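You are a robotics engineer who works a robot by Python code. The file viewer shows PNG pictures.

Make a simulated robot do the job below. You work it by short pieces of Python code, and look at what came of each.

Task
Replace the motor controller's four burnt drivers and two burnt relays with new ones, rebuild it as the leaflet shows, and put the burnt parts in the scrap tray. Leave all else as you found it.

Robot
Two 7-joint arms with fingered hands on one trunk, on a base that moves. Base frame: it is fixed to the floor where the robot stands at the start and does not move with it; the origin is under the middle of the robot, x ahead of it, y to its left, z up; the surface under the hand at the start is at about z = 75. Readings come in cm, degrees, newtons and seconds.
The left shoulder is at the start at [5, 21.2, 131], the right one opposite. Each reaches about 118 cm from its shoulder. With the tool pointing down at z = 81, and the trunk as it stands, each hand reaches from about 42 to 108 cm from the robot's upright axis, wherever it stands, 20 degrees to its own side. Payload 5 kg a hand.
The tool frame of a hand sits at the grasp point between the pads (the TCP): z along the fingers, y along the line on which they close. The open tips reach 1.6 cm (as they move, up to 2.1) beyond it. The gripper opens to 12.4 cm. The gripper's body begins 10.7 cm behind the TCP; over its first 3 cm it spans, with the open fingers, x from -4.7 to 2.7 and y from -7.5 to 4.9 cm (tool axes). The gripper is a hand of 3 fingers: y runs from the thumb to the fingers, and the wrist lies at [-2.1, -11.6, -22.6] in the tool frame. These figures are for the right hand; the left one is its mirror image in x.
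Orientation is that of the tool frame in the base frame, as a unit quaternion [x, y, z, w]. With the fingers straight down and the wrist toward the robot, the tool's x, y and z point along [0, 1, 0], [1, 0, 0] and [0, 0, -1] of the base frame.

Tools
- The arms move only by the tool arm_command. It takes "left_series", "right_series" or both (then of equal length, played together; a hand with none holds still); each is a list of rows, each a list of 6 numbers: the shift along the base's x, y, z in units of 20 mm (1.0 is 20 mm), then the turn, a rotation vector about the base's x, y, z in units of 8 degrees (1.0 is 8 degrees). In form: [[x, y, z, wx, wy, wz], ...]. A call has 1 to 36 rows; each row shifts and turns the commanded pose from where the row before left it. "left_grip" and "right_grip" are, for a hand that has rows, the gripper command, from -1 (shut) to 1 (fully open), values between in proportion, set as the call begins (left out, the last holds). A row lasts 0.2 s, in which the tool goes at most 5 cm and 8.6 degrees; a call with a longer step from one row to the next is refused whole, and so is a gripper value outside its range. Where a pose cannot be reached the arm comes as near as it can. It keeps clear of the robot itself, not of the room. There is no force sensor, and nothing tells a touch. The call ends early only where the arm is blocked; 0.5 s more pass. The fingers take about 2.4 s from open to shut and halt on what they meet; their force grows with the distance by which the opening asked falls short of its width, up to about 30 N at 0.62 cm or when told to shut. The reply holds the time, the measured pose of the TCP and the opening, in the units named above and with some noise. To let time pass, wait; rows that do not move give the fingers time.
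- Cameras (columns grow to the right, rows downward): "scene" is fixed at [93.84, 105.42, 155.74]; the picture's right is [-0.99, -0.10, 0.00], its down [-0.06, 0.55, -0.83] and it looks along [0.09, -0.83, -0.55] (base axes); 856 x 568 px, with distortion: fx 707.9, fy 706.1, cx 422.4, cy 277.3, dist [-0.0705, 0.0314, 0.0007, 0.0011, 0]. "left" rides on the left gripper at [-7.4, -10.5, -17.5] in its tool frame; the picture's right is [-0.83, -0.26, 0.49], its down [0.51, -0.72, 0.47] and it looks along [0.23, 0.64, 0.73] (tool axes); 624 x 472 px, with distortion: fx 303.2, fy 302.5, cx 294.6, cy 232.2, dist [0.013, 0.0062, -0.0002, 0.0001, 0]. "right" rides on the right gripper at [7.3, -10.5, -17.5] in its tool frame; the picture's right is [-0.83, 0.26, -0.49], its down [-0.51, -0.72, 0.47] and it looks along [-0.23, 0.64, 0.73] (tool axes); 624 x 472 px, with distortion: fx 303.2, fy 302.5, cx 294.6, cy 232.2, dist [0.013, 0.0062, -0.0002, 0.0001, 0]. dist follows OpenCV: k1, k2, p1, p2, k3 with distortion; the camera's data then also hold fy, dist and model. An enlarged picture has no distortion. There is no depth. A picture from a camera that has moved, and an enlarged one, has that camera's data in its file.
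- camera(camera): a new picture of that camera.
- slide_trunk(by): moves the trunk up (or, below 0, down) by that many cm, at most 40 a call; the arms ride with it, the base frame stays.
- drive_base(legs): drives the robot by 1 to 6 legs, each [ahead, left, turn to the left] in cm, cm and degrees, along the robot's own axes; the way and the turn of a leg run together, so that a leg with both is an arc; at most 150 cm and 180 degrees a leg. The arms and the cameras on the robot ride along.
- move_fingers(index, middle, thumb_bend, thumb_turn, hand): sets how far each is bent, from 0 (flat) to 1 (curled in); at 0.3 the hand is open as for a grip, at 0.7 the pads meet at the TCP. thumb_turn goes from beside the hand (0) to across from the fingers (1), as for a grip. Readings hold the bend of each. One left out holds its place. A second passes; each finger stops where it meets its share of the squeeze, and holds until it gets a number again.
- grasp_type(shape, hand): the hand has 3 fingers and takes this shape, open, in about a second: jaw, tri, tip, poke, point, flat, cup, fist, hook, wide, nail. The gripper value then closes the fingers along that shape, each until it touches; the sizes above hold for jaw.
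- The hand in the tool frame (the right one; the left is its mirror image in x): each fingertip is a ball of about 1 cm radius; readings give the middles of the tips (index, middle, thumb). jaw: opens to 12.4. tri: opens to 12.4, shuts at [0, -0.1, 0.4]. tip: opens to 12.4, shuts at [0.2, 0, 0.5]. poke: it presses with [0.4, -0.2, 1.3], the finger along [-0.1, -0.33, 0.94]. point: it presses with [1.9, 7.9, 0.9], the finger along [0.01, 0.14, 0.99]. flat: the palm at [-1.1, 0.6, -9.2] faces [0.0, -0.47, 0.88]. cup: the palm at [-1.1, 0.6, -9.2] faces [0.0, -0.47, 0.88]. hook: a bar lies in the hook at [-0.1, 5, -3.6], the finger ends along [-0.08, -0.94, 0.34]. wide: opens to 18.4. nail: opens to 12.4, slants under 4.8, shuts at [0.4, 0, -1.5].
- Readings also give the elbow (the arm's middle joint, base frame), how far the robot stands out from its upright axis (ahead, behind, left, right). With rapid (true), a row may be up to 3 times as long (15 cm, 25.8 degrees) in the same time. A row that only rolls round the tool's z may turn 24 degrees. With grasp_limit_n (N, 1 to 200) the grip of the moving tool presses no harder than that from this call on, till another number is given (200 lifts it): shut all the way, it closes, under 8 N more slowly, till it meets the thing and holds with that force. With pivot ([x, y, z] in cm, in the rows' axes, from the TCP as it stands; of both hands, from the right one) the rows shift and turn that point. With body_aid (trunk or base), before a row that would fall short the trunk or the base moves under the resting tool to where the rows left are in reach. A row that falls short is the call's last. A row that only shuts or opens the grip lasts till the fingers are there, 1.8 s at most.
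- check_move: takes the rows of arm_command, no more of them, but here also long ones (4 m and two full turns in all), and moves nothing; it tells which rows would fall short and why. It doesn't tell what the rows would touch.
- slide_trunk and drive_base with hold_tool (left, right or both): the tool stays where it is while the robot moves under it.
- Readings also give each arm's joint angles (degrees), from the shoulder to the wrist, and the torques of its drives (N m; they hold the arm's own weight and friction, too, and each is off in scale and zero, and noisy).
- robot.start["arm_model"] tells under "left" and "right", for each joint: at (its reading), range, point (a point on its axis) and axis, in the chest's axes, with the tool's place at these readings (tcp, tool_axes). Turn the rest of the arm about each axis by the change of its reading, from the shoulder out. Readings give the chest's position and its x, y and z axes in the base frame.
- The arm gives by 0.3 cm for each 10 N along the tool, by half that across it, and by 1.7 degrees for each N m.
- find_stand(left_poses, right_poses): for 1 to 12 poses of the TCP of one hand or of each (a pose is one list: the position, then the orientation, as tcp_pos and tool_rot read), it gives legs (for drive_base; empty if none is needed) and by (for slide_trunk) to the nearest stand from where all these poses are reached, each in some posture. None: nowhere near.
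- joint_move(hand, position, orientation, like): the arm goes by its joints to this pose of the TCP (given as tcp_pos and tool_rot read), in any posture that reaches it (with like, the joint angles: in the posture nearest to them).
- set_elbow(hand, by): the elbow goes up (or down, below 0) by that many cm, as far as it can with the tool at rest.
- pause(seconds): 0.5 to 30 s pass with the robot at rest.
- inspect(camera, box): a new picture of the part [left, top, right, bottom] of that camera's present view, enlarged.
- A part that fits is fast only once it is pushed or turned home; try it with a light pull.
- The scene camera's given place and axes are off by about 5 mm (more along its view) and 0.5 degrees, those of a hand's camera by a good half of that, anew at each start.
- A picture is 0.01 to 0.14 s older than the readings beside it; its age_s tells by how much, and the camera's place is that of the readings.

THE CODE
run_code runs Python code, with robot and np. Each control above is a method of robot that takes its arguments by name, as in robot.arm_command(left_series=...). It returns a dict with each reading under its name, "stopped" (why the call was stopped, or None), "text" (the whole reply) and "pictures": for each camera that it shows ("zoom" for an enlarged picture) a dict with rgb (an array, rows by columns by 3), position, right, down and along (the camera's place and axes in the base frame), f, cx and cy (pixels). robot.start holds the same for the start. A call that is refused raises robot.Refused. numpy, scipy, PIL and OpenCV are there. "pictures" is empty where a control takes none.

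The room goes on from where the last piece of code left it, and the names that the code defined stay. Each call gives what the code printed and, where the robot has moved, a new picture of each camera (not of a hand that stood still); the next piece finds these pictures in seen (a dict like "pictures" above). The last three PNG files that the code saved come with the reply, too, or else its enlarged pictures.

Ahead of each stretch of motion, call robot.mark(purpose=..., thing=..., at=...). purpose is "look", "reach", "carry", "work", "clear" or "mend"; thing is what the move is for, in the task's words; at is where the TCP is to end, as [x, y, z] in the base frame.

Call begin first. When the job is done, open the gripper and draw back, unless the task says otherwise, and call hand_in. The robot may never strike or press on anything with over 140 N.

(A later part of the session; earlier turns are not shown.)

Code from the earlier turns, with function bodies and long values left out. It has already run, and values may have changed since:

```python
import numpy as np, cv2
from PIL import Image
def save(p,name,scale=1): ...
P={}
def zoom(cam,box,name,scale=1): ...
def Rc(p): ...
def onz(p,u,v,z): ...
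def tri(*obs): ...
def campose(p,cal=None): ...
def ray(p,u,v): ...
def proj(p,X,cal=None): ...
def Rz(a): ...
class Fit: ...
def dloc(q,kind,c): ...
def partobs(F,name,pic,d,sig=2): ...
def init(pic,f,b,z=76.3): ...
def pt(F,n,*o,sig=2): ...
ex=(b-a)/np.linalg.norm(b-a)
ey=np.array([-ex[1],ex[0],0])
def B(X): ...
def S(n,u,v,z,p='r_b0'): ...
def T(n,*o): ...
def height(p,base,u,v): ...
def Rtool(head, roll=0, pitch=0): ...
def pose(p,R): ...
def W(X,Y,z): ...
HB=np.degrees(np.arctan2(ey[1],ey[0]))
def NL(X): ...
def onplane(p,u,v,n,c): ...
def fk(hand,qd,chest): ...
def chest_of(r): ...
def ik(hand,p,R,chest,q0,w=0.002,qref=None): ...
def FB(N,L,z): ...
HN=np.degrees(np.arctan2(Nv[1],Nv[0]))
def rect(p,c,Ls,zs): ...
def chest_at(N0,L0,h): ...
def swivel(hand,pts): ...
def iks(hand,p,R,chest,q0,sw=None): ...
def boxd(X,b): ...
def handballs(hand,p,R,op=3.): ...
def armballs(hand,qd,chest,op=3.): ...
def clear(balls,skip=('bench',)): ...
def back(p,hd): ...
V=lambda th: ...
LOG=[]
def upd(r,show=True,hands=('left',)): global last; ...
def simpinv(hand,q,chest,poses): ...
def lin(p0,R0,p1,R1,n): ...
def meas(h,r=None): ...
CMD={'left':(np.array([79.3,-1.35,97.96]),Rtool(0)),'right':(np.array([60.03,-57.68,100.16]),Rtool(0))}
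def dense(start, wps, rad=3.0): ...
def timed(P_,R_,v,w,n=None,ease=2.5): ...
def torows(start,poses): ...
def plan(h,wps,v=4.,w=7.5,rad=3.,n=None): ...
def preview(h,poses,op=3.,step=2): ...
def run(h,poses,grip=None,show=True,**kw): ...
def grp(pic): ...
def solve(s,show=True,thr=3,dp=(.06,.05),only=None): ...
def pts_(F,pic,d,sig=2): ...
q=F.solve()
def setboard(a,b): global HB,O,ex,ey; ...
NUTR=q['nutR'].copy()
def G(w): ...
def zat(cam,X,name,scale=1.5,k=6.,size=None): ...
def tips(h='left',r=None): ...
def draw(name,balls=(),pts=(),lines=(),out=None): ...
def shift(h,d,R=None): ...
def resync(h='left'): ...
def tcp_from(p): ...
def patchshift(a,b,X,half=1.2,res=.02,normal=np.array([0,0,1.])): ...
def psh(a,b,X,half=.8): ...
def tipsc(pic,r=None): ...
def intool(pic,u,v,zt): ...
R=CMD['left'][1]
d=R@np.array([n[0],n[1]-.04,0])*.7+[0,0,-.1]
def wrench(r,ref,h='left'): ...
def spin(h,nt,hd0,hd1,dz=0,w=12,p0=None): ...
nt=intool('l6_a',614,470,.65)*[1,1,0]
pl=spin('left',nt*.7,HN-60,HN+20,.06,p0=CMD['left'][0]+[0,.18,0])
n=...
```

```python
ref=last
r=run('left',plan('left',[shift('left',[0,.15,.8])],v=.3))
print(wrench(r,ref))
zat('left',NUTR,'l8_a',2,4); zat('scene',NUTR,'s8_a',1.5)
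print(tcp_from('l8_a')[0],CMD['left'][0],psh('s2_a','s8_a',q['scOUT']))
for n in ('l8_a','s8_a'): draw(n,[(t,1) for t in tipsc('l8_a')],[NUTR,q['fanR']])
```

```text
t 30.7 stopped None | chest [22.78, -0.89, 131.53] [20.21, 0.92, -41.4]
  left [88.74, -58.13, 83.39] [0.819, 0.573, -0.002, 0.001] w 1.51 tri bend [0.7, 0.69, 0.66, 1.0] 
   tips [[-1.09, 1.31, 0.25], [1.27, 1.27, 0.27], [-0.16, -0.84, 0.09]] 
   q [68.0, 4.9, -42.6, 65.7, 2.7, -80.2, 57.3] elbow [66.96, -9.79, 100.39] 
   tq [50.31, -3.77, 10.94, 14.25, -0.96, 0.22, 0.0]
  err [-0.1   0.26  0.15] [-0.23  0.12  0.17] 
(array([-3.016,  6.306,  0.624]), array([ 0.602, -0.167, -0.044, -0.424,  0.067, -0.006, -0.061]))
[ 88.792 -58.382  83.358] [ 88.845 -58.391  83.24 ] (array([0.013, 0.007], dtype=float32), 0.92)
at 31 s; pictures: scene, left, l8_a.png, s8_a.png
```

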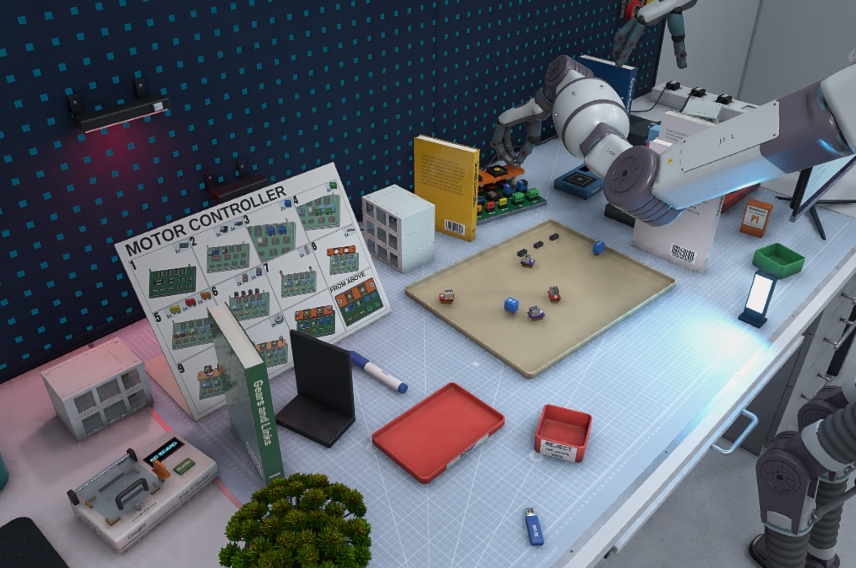

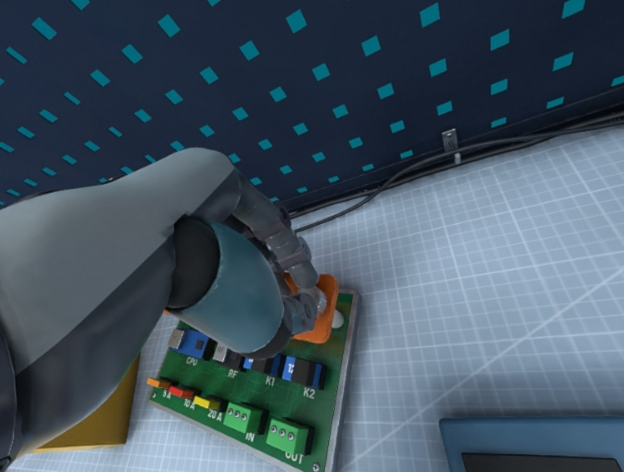

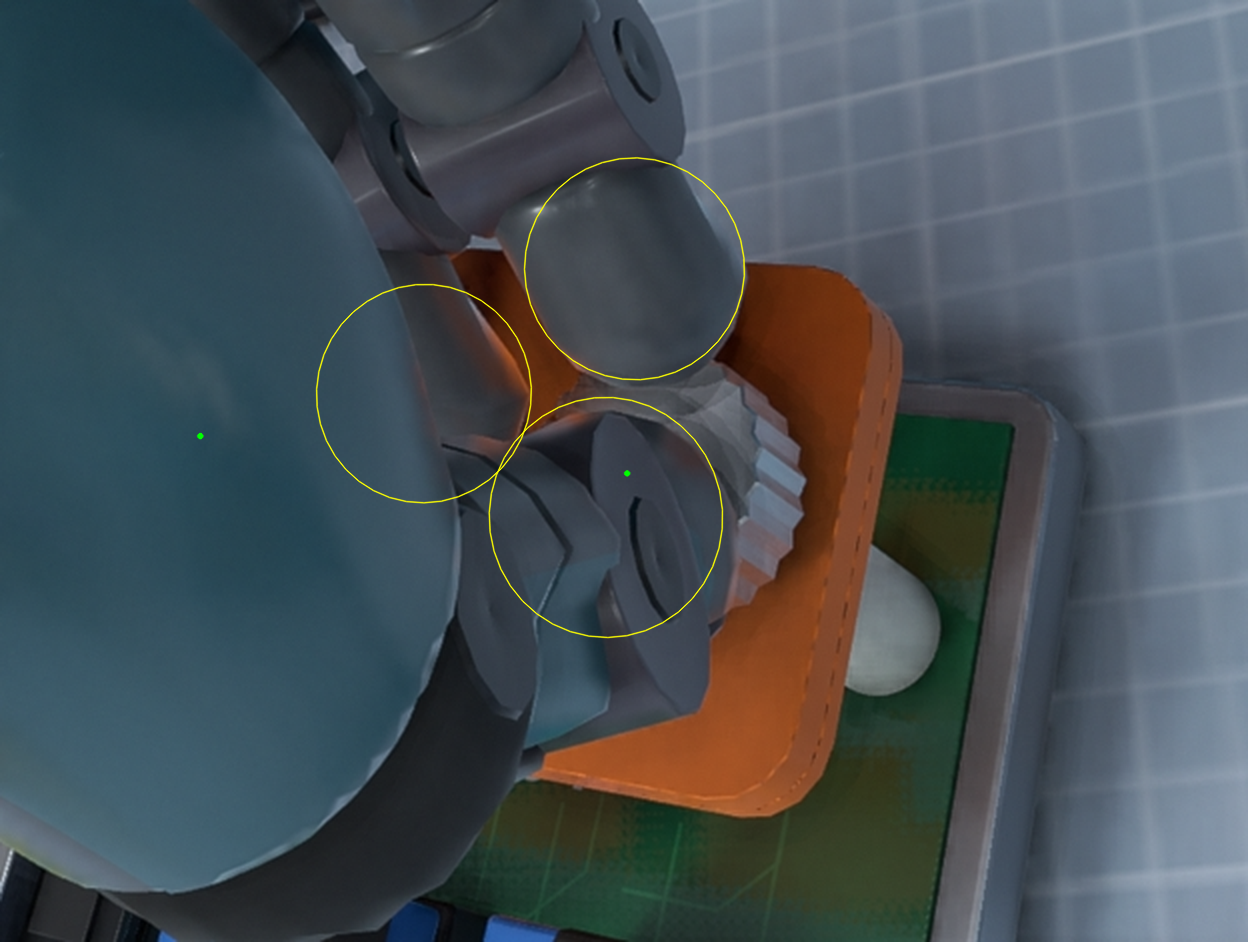

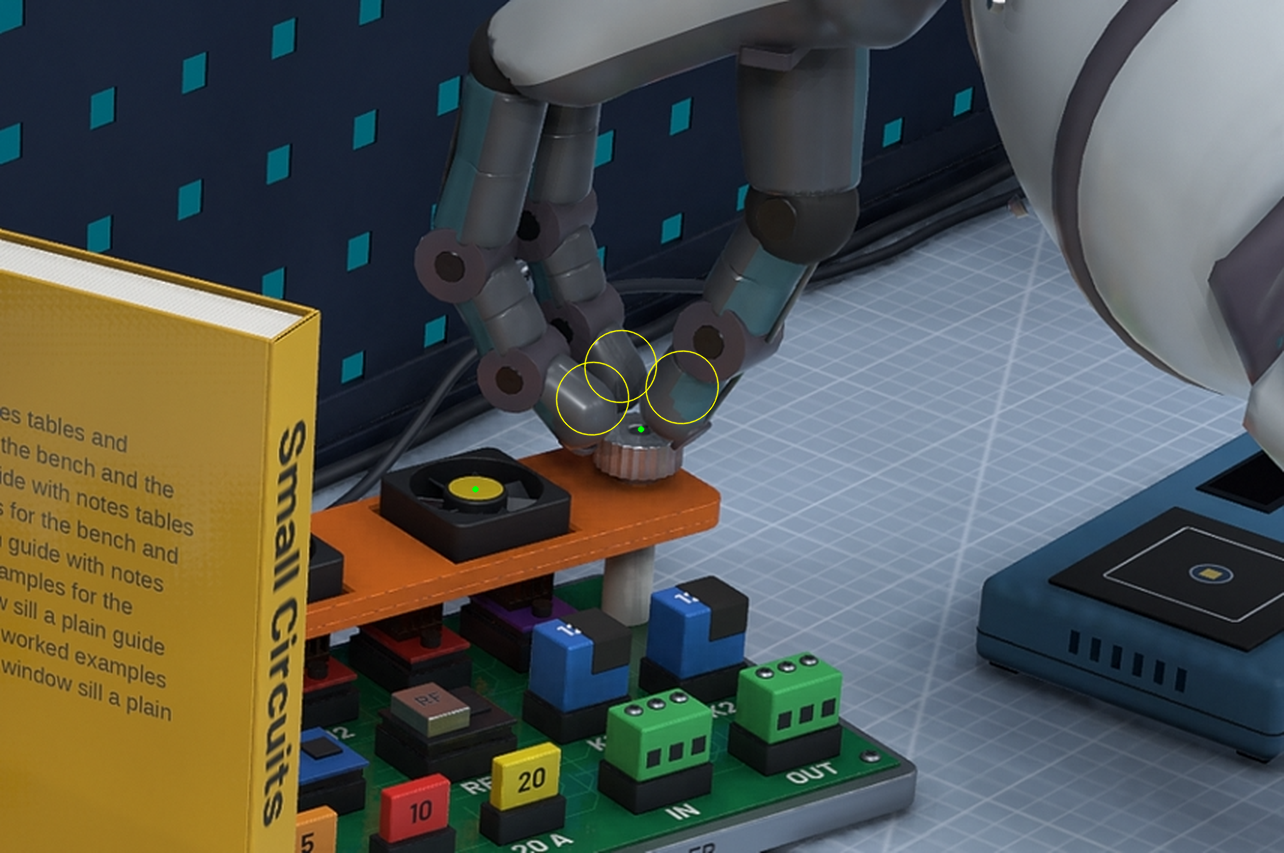

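```python
def topview(n,X,half=1.7,res=.008):
    g=np.arange(-half,half,res); XX,YY=np.meshgrid(g,-g); pts=X+XX.reshape(-1,1)*ex+YY.reshape(-1,1)*ey
    p=dict(P[n],scale=1); uv=proj(p,pts).astype(np.float32)
    return cv2.remap(p['rgb'],uv[:,0].reshape(XX.shape),uv[:,1].reshape(XX.shape),cv2.INTER_CUBIC)
def crop(n,X,w=60,k=6):
    p=dict(P[n],scale=1); u,v=proj(p,X)[0]; M=np.array([[k,0,(w-u)*k],[0,k,(w-v)*k]],np.float32)
    return cv2.warpAffine(p['rgb'],M,(2*w*k,2*w*k),flags=cv2.INTER_CUBIC)
def bright(im,g=.7): return (255*(im/255.)**g).astype(np.uint8)
Image.fromarray(bright(np.hstack([topview(n,NUTR) for n in ('l3_a','l5_a','l6_a','l7_a')]))).save('a.png')
Image.fromarray(bright(np.hstack([crop(n,NUTR-[0,0,.5],40) for n in ('s3_a','s7_a','s8_a')]))).save('b.png')
zoom('scene',[240,315,310,365],'leaf10',1.5)
```

```text
at 31 s; pictures: a.png, b.png, leaf10.png
```

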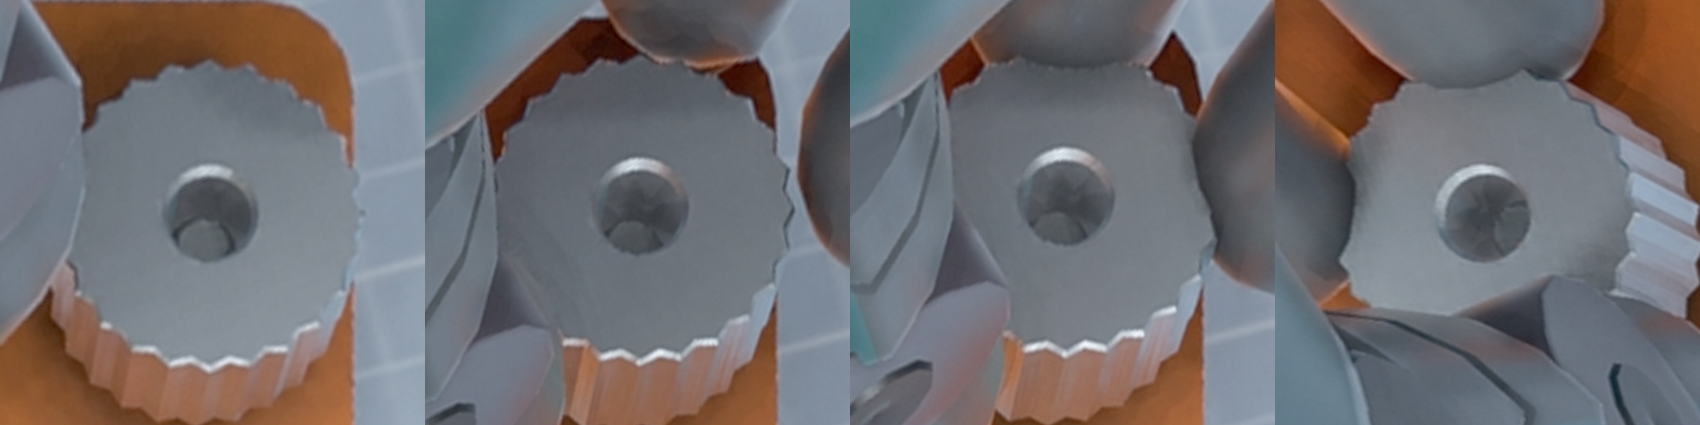

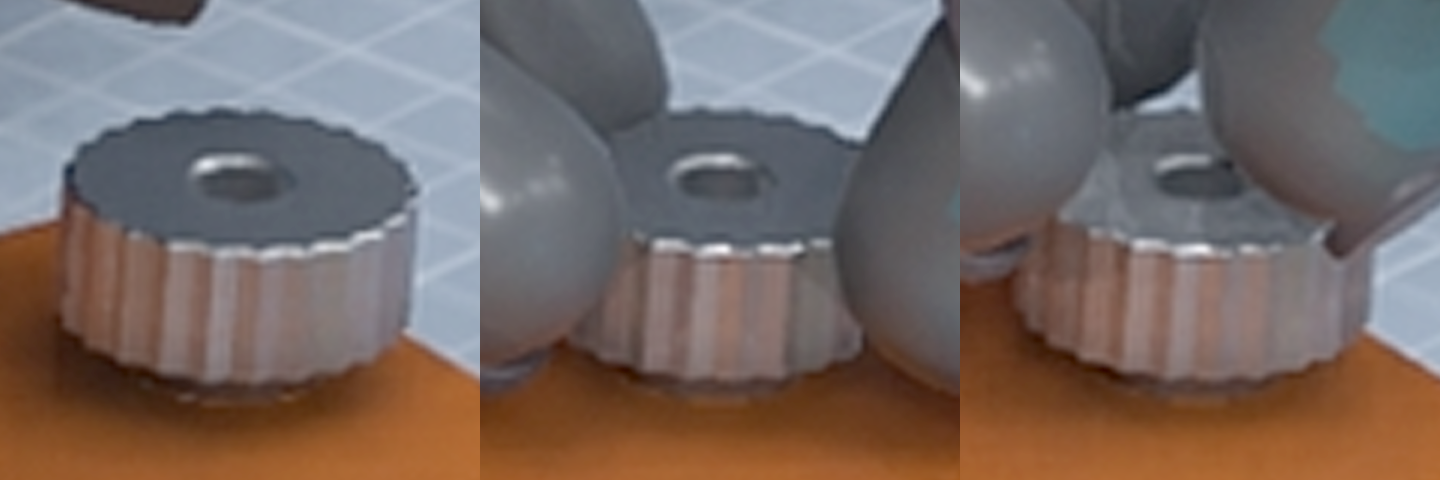

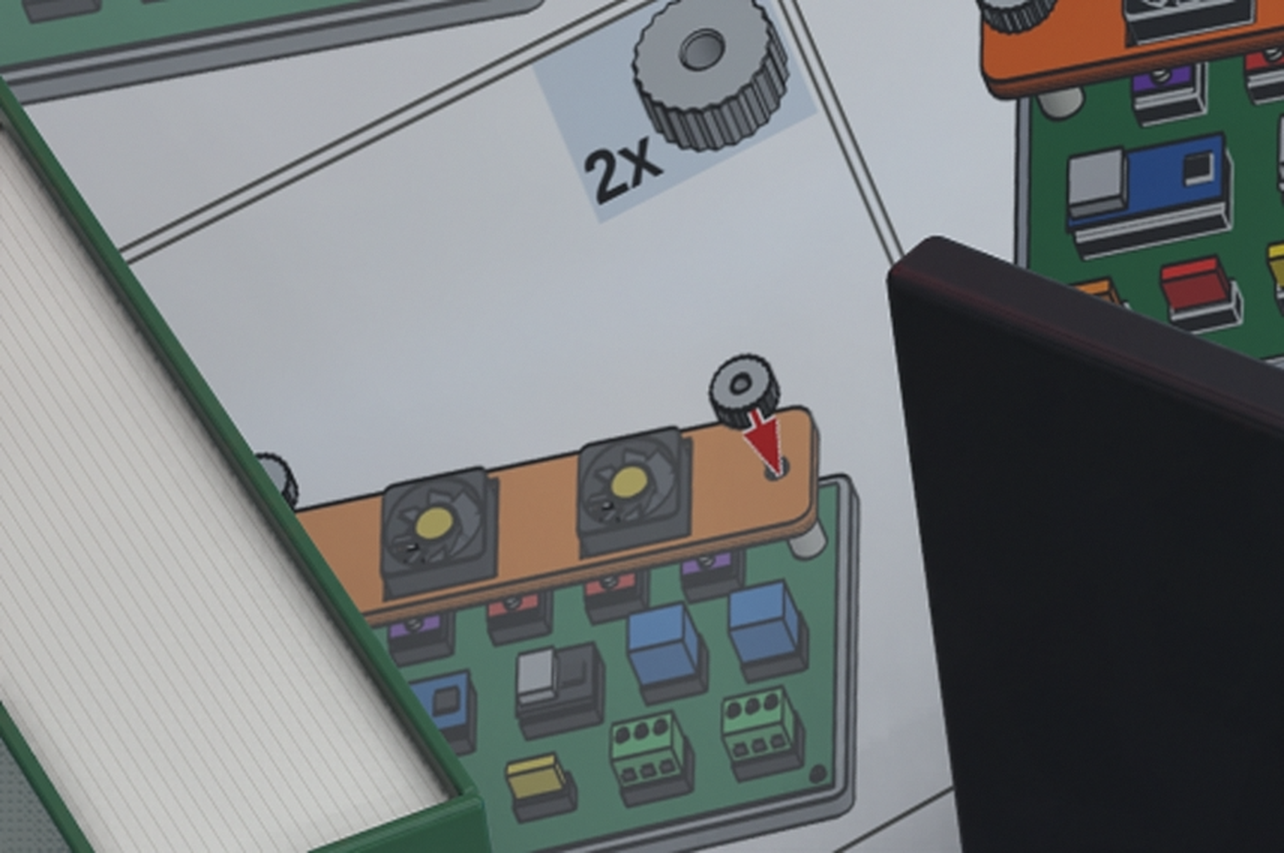

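```python
robot.mark(purpose='mend',thing='right thumb nut',at=[float(NUTR[0]),float(NUTR[1]),82.3])
R=CMD['left'][1]; bias=np.array([-.05,.1,.12])
tg=np.array([NUTR[0],NUTR[1],82.33])-R@np.array([.03,.12,0])-bias
hold=lambda n,h='left':[CMD[h]]*n
pl=hold(3)+plan('left',[(tg,R)],v=.5)
r=run('left',pl,grip=G(3.1),grasp_limit_n=200); print(wrench(r,LOG[-2]))
zat('left',NUTR,'l9_a',2,4); zat('scene',NUTR,'s9_a',1.5)
print(tcp_from('l9_a')[0],CMD['left'][0])
for n in ('l9_a','s9_a'): draw(n,[(t,1) for t in tipsc('l9_a')],[NUTR,q['fanR']])
```

```text
t 33.1 stopped None | chest [22.79, -0.9, 131.53] [20.2, 0.93, -41.4]
  left [89.05, -58.45, 82.39] [0.819, 0.573, -0.002, 0.001] w 3.09 tri bend [0.6, 0.6, 0.6, 1.0] 
   tips [[-1.26, 2.53, 0.49], [1.18, 2.46, 0.52], [-0.05, -2.64, 0.26]] 
   q [67.9, 4.5, -42.6, 64.2, 2.4, -78.9, 57.4] elbow [66.94, -10.07, 100.32] 
   tq [49.28, -2.76, 10.64, 13.86, -1.1, -0.11, -0.02]
  err [0.13 0.04 0.18] [-0.23  0.12  0.17] 
(array([ 0.156,  1.188, -0.584]), array([-0.205,  0.075, -0.272,  0.217, -0.074, -0.01 ,  0.043]))
[ 88.943 -58.448  82.363] [ 88.917 -58.49   82.21 ]
at 33 s; pictures: scene, left, l9_a.png, s9_a.png
```

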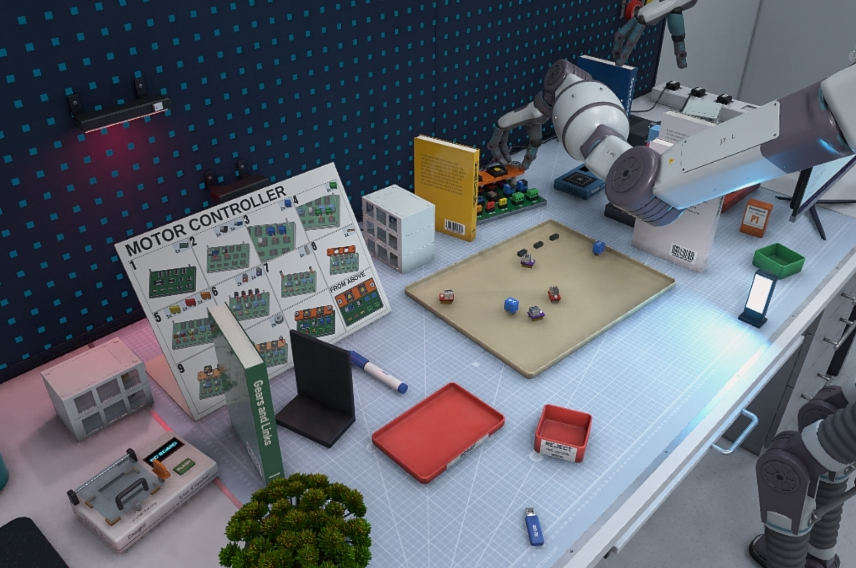

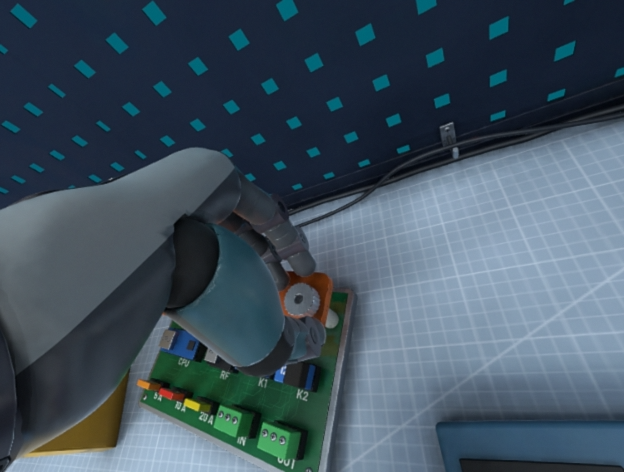

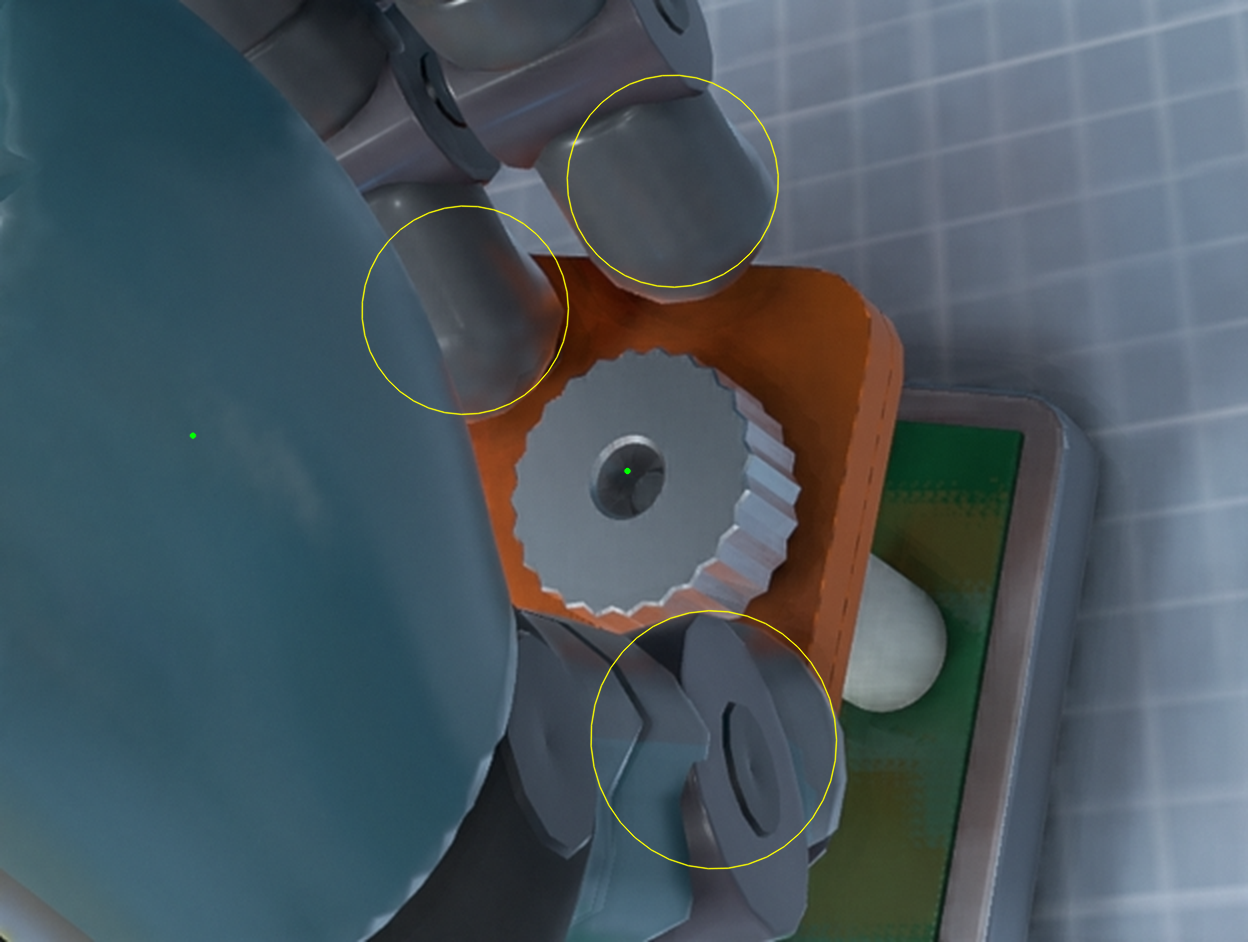

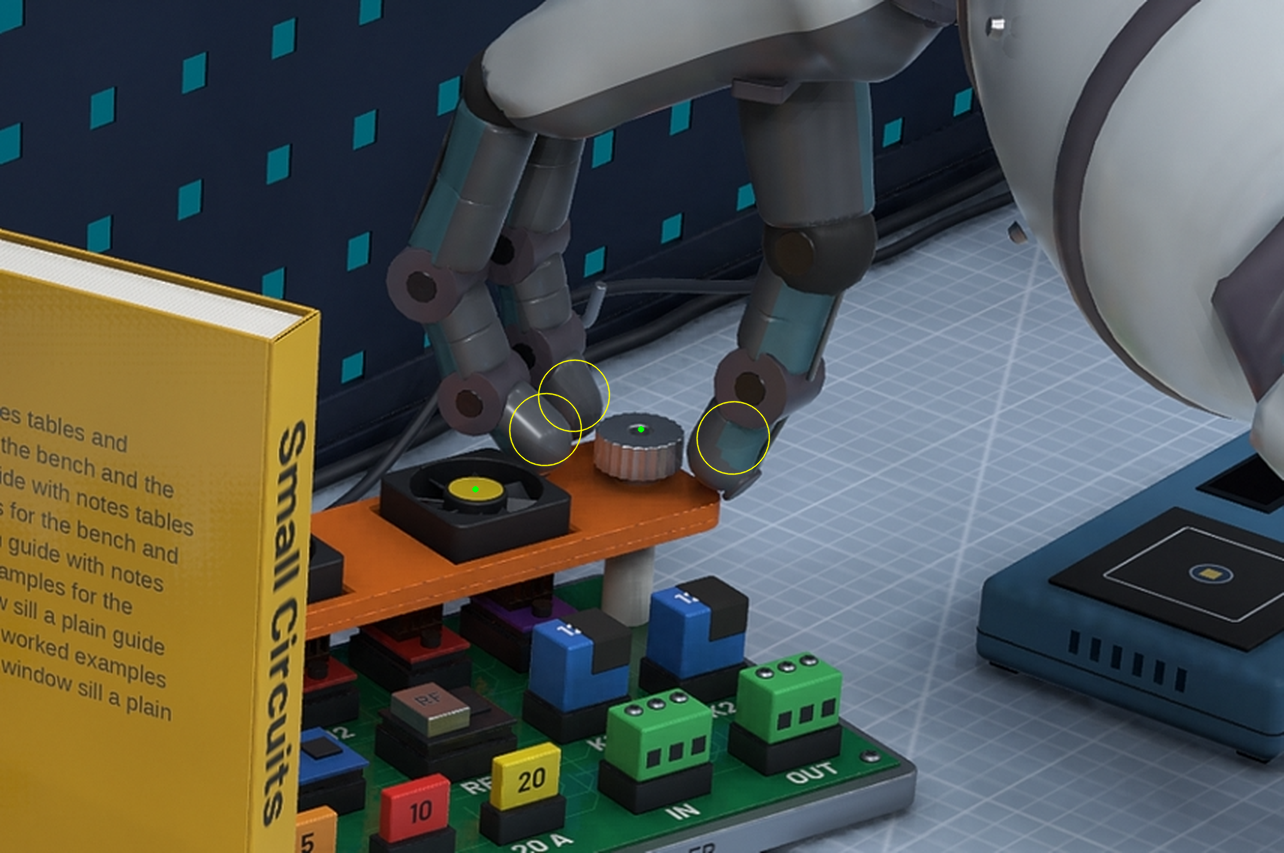

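```python
R=Rtool(HN+20,0,4)
pl=plan('left',[shift('left',[0.03,0,-.12],R)],v=.5); r=run('left',pl+[pl[-1]]*3,grip=-1); free=LOG[-2]; print(wrench(r,free))
zat('scene',NUTR,'s10_a',1.5); zat('left',NUTR,'l10_a',1.5,4); print(tcp_from('l10_a')[0])
robot.mark(purpose='work',thing='right thumb nut',at=[float(NUTR[0]),float(NUTR[1]),83.])
r=run('left',plan('left',[shift('left',[0,0,.6])],v=.25)); print(wrench(r,free))
zat('scene',NUTR,'s11_a',1.5); print(psh('s2_a','s11_a',q['scOUT']))
for n in ('s10_a','s11_a','l10_a'): draw(n,[],[NUTR,q['fanR']])
```

```text
t 34.6 stopped None | chest [22.71, -0.82, 131.5] [20.21, 0.93, -41.3]
  left [88.97, -58.21, 82.5] [0.818, 0.574, -0.019, -0.026] w 0.17 tri bend [0.67, 0.7, 0.67, 1.0] 
   tips [[-1.25, 1.1, 0.59], [1.18, 0.79, 0.49], [-0.04, -1.82, 0.44]] 
   q [69.3, 3.6, -41.2, 61.6, 5.3, -80.1, 55.3] elbow [67.26, -10.84, 101.45] 
   tq [41.04, -3.4, 7.54, 11.09, -0.36, -0.38, -0.06]
  err [0.02 0.28 0.41] [-0.17 -0.27  0.33] 
(array([-0.966, -1.792, -9.17 ]), array([-0.586, -0.036, -0.864,  0.634, -0.251,  0.019, -0.013]))
[ 88.909 -58.512  82.706]
t 35.7 stopped None | chest [22.72, -0.87, 131.47] [20.21, 0.92, -41.4]
  left [88.7, -58.5, 82.88] [0.818, 0.574, -0.029, -0.031] w 0.02 tri bend [0.7, 0.65, 0.69, 1.0] 
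   tips [[-1.43, 0.6, 0.52], [1.09, 1.51, 0.87], [0.08, -0.72, 0.11]] 
   q [69.3, 3.7, -40.6, 62.2, 6.2, -80.9, 54.9] elbow [67.51, -10.94, 101.62] 
   tq [45.18, 0.68, 8.99, 10.86, -1.82, -0.41, -0.33]
  err [-0.25 -0.01  0.19] [-0.36  1.    0.36] 
(array([ 3.379,  0.57 , -5.855]), array([-0.122, -0.243, -1.3  ,  0.394, -0.271,  0.096, -0.221]))
(array([ 0.016, -0.025], dtype=float32), 0.95)
at 36 s; pictures: scene, left, s10_a.png, s11_a.png, l10_a.png
```

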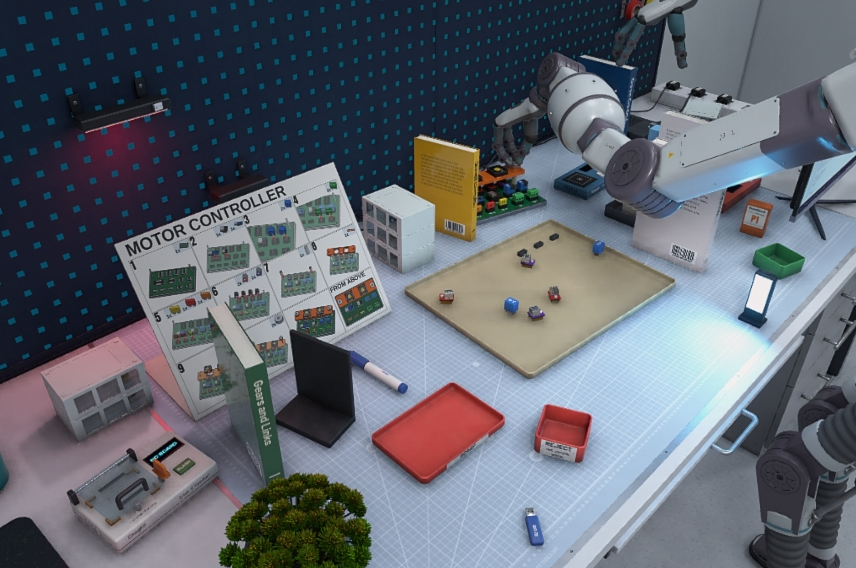

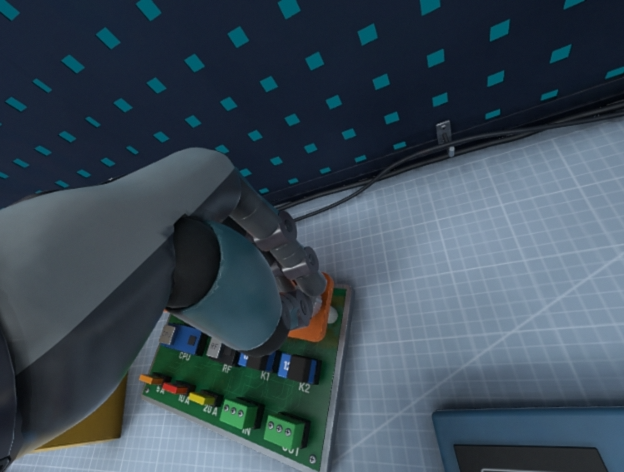

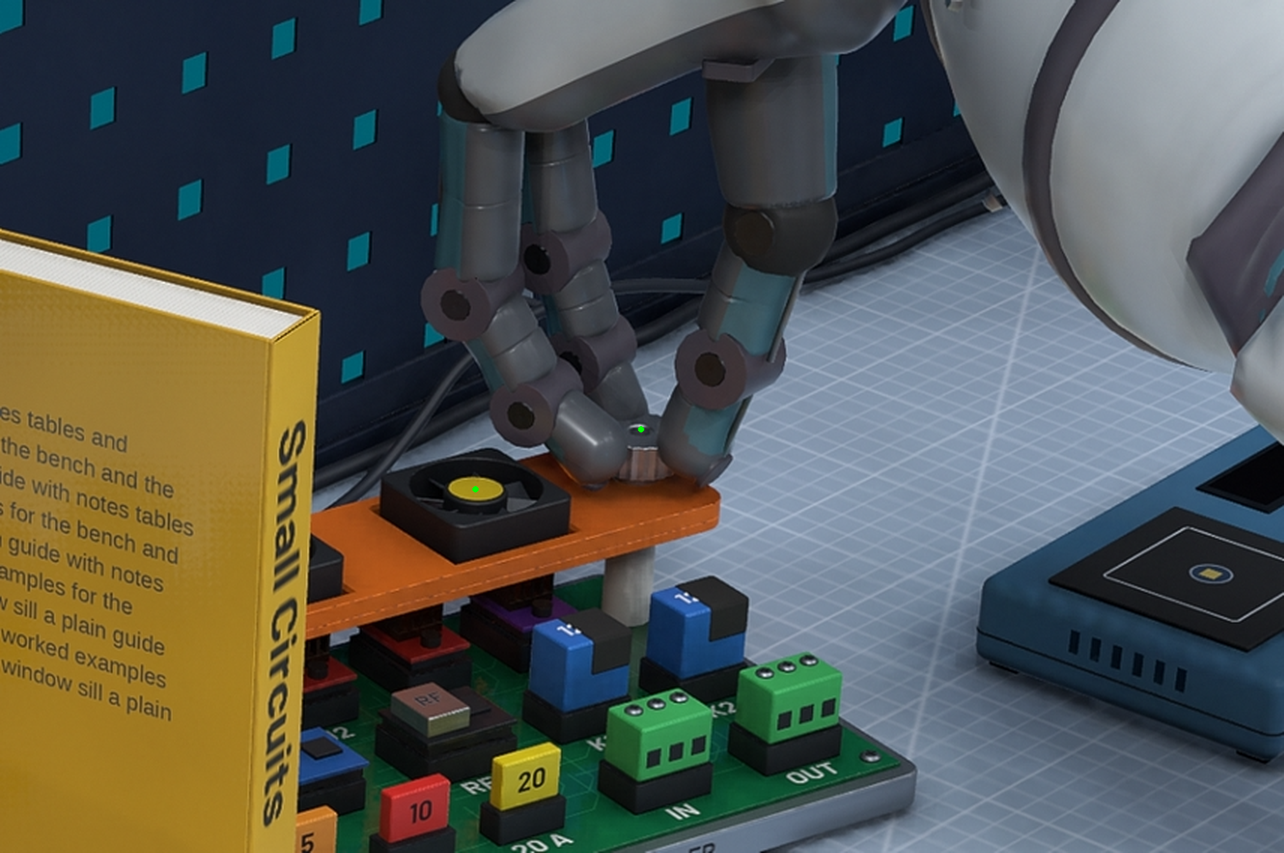

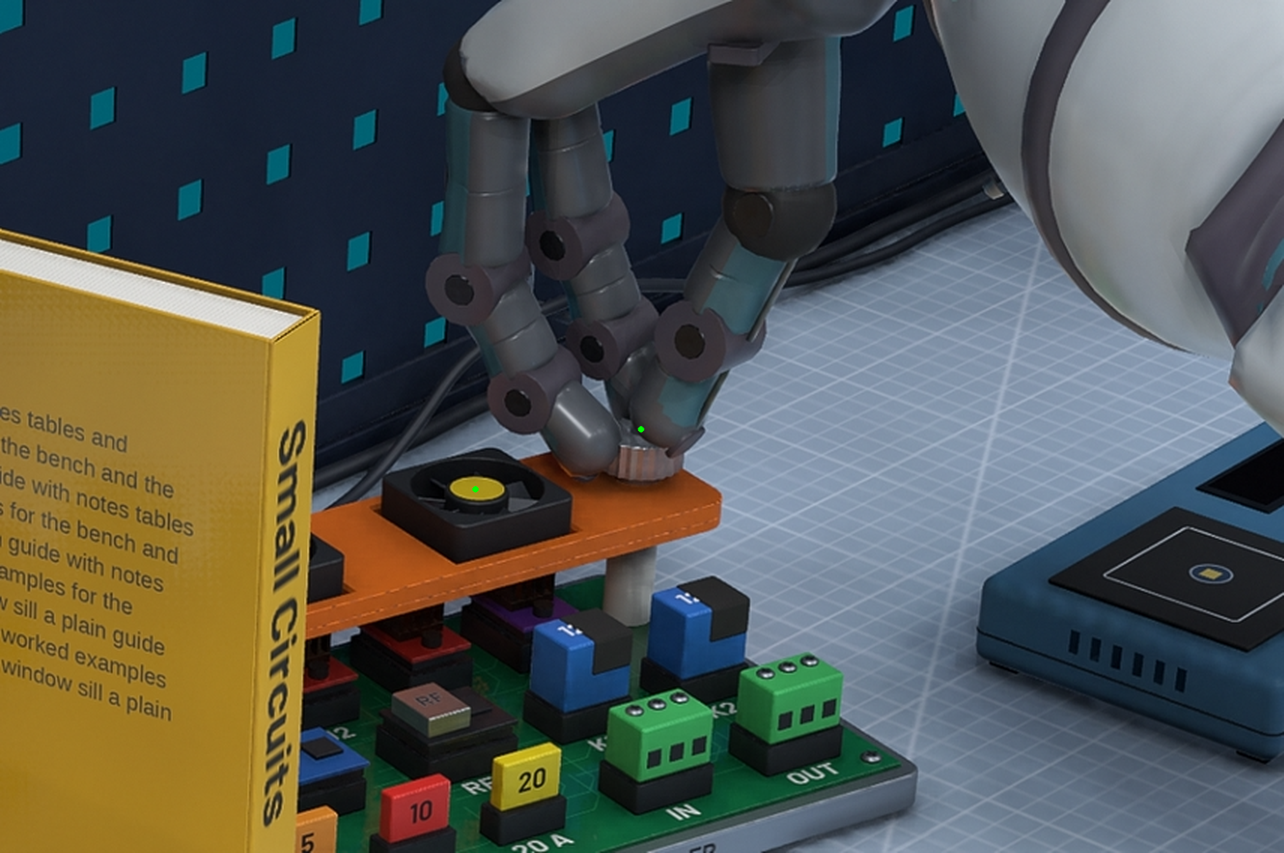

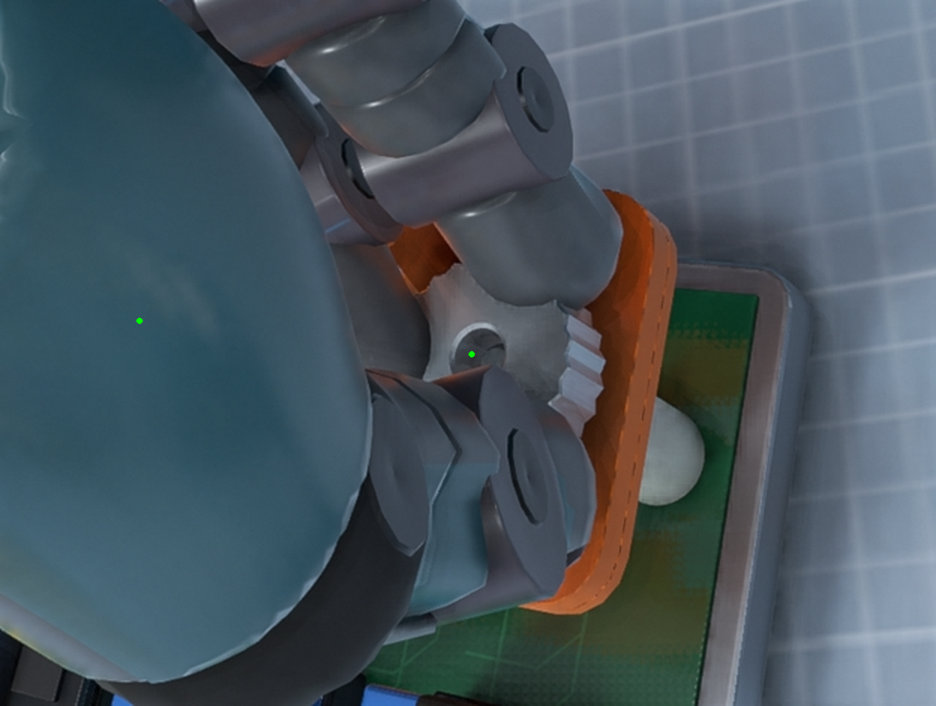

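```python
robot.mark(purpose='mend',thing='right thumb nut',at=[float(NUTR[0]),float(NUTR[1]),85.])
pl=hold(2)+plan('left',[(np.array([NUTR[0],NUTR[1],85.]),Rtool(HB))],v=1.5,w=7)
r=run('left',pl,grip=G(4.5),show=False)
r=upd(robot.grasp_type(shape='nail',hand='left'))
r=run('left',hold(1),grip=G(3.5)); free=last
zat('left',NUTR+[0,0,2],'l12_a',2,3); zat('scene',NUTR+[0,0,2],'s12_a',1.5); zat('right',NUTR+[0,0,2],'r12_a',2,4)
print(tcp_from('l12_a')[0],CMD['left'][0])
for n in ('l12_a','s12_a','r12_a'): draw(n,[(t,1) for t in tipsc('l12_a')],[NUTR,q['fanR']])
```

```text
err [-0.05  0.08  0.09] [-0.07 -0.14  0.03] 
t 40.0 stopped None | chest [22.69, -0.92, 131.7] [20.2, 0.93, -41.4]
  left [88.92, -58.34, 85.06] [0.949, 0.316, 0.0, 0.001] w 12.24 nail bend [0.31, 0.91, 0.3, 0.97] 
   tips [[-0.05, 6.96, 0.43], [1.33, -0.45, -5.1], [0.05, -7.27, 0.17]] 
   q [68.8, 11.3, -42.9, 68.9, 23.8, -67.3, 24.0] elbow [70.88, -5.85, 101.68] 
   tq [49.58, 0.02, 12.6, 13.42, -0.53, 0.17, -0.02]
t 42.3 stopped None | chest [22.7, -0.92, 131.7] [20.2, 0.93, -41.4]
  left [88.92, -58.34, 85.05] [0.949, 0.316, 0.0, 0.001] w 3.51 nail bend [0.71, 0.93, 0.5, 1.0] 
   tips [[-0.43, 2.69, -1.42], [1.32, -0.38, -5.73], [-0.25, -2.9, -1.53]] 
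   q [68.8, 11.2, -42.9, 68.9, 23.8, -67.3, 24.0] elbow [70.88, -5.85, 101.68] 
   tq [49.6, 0.27, 12.72, 13.52, -0.55, 0.17, 0.0]
  err [-0.07  0.06  0.05] [-0.11 -0.04  0.14] 
[ 88.838 -58.249  85.165] [ 88.99  -58.403  85.   ]
at 42 s; pictures: scene, left, l12_a.png, s12_a.png, r12_a.png
```

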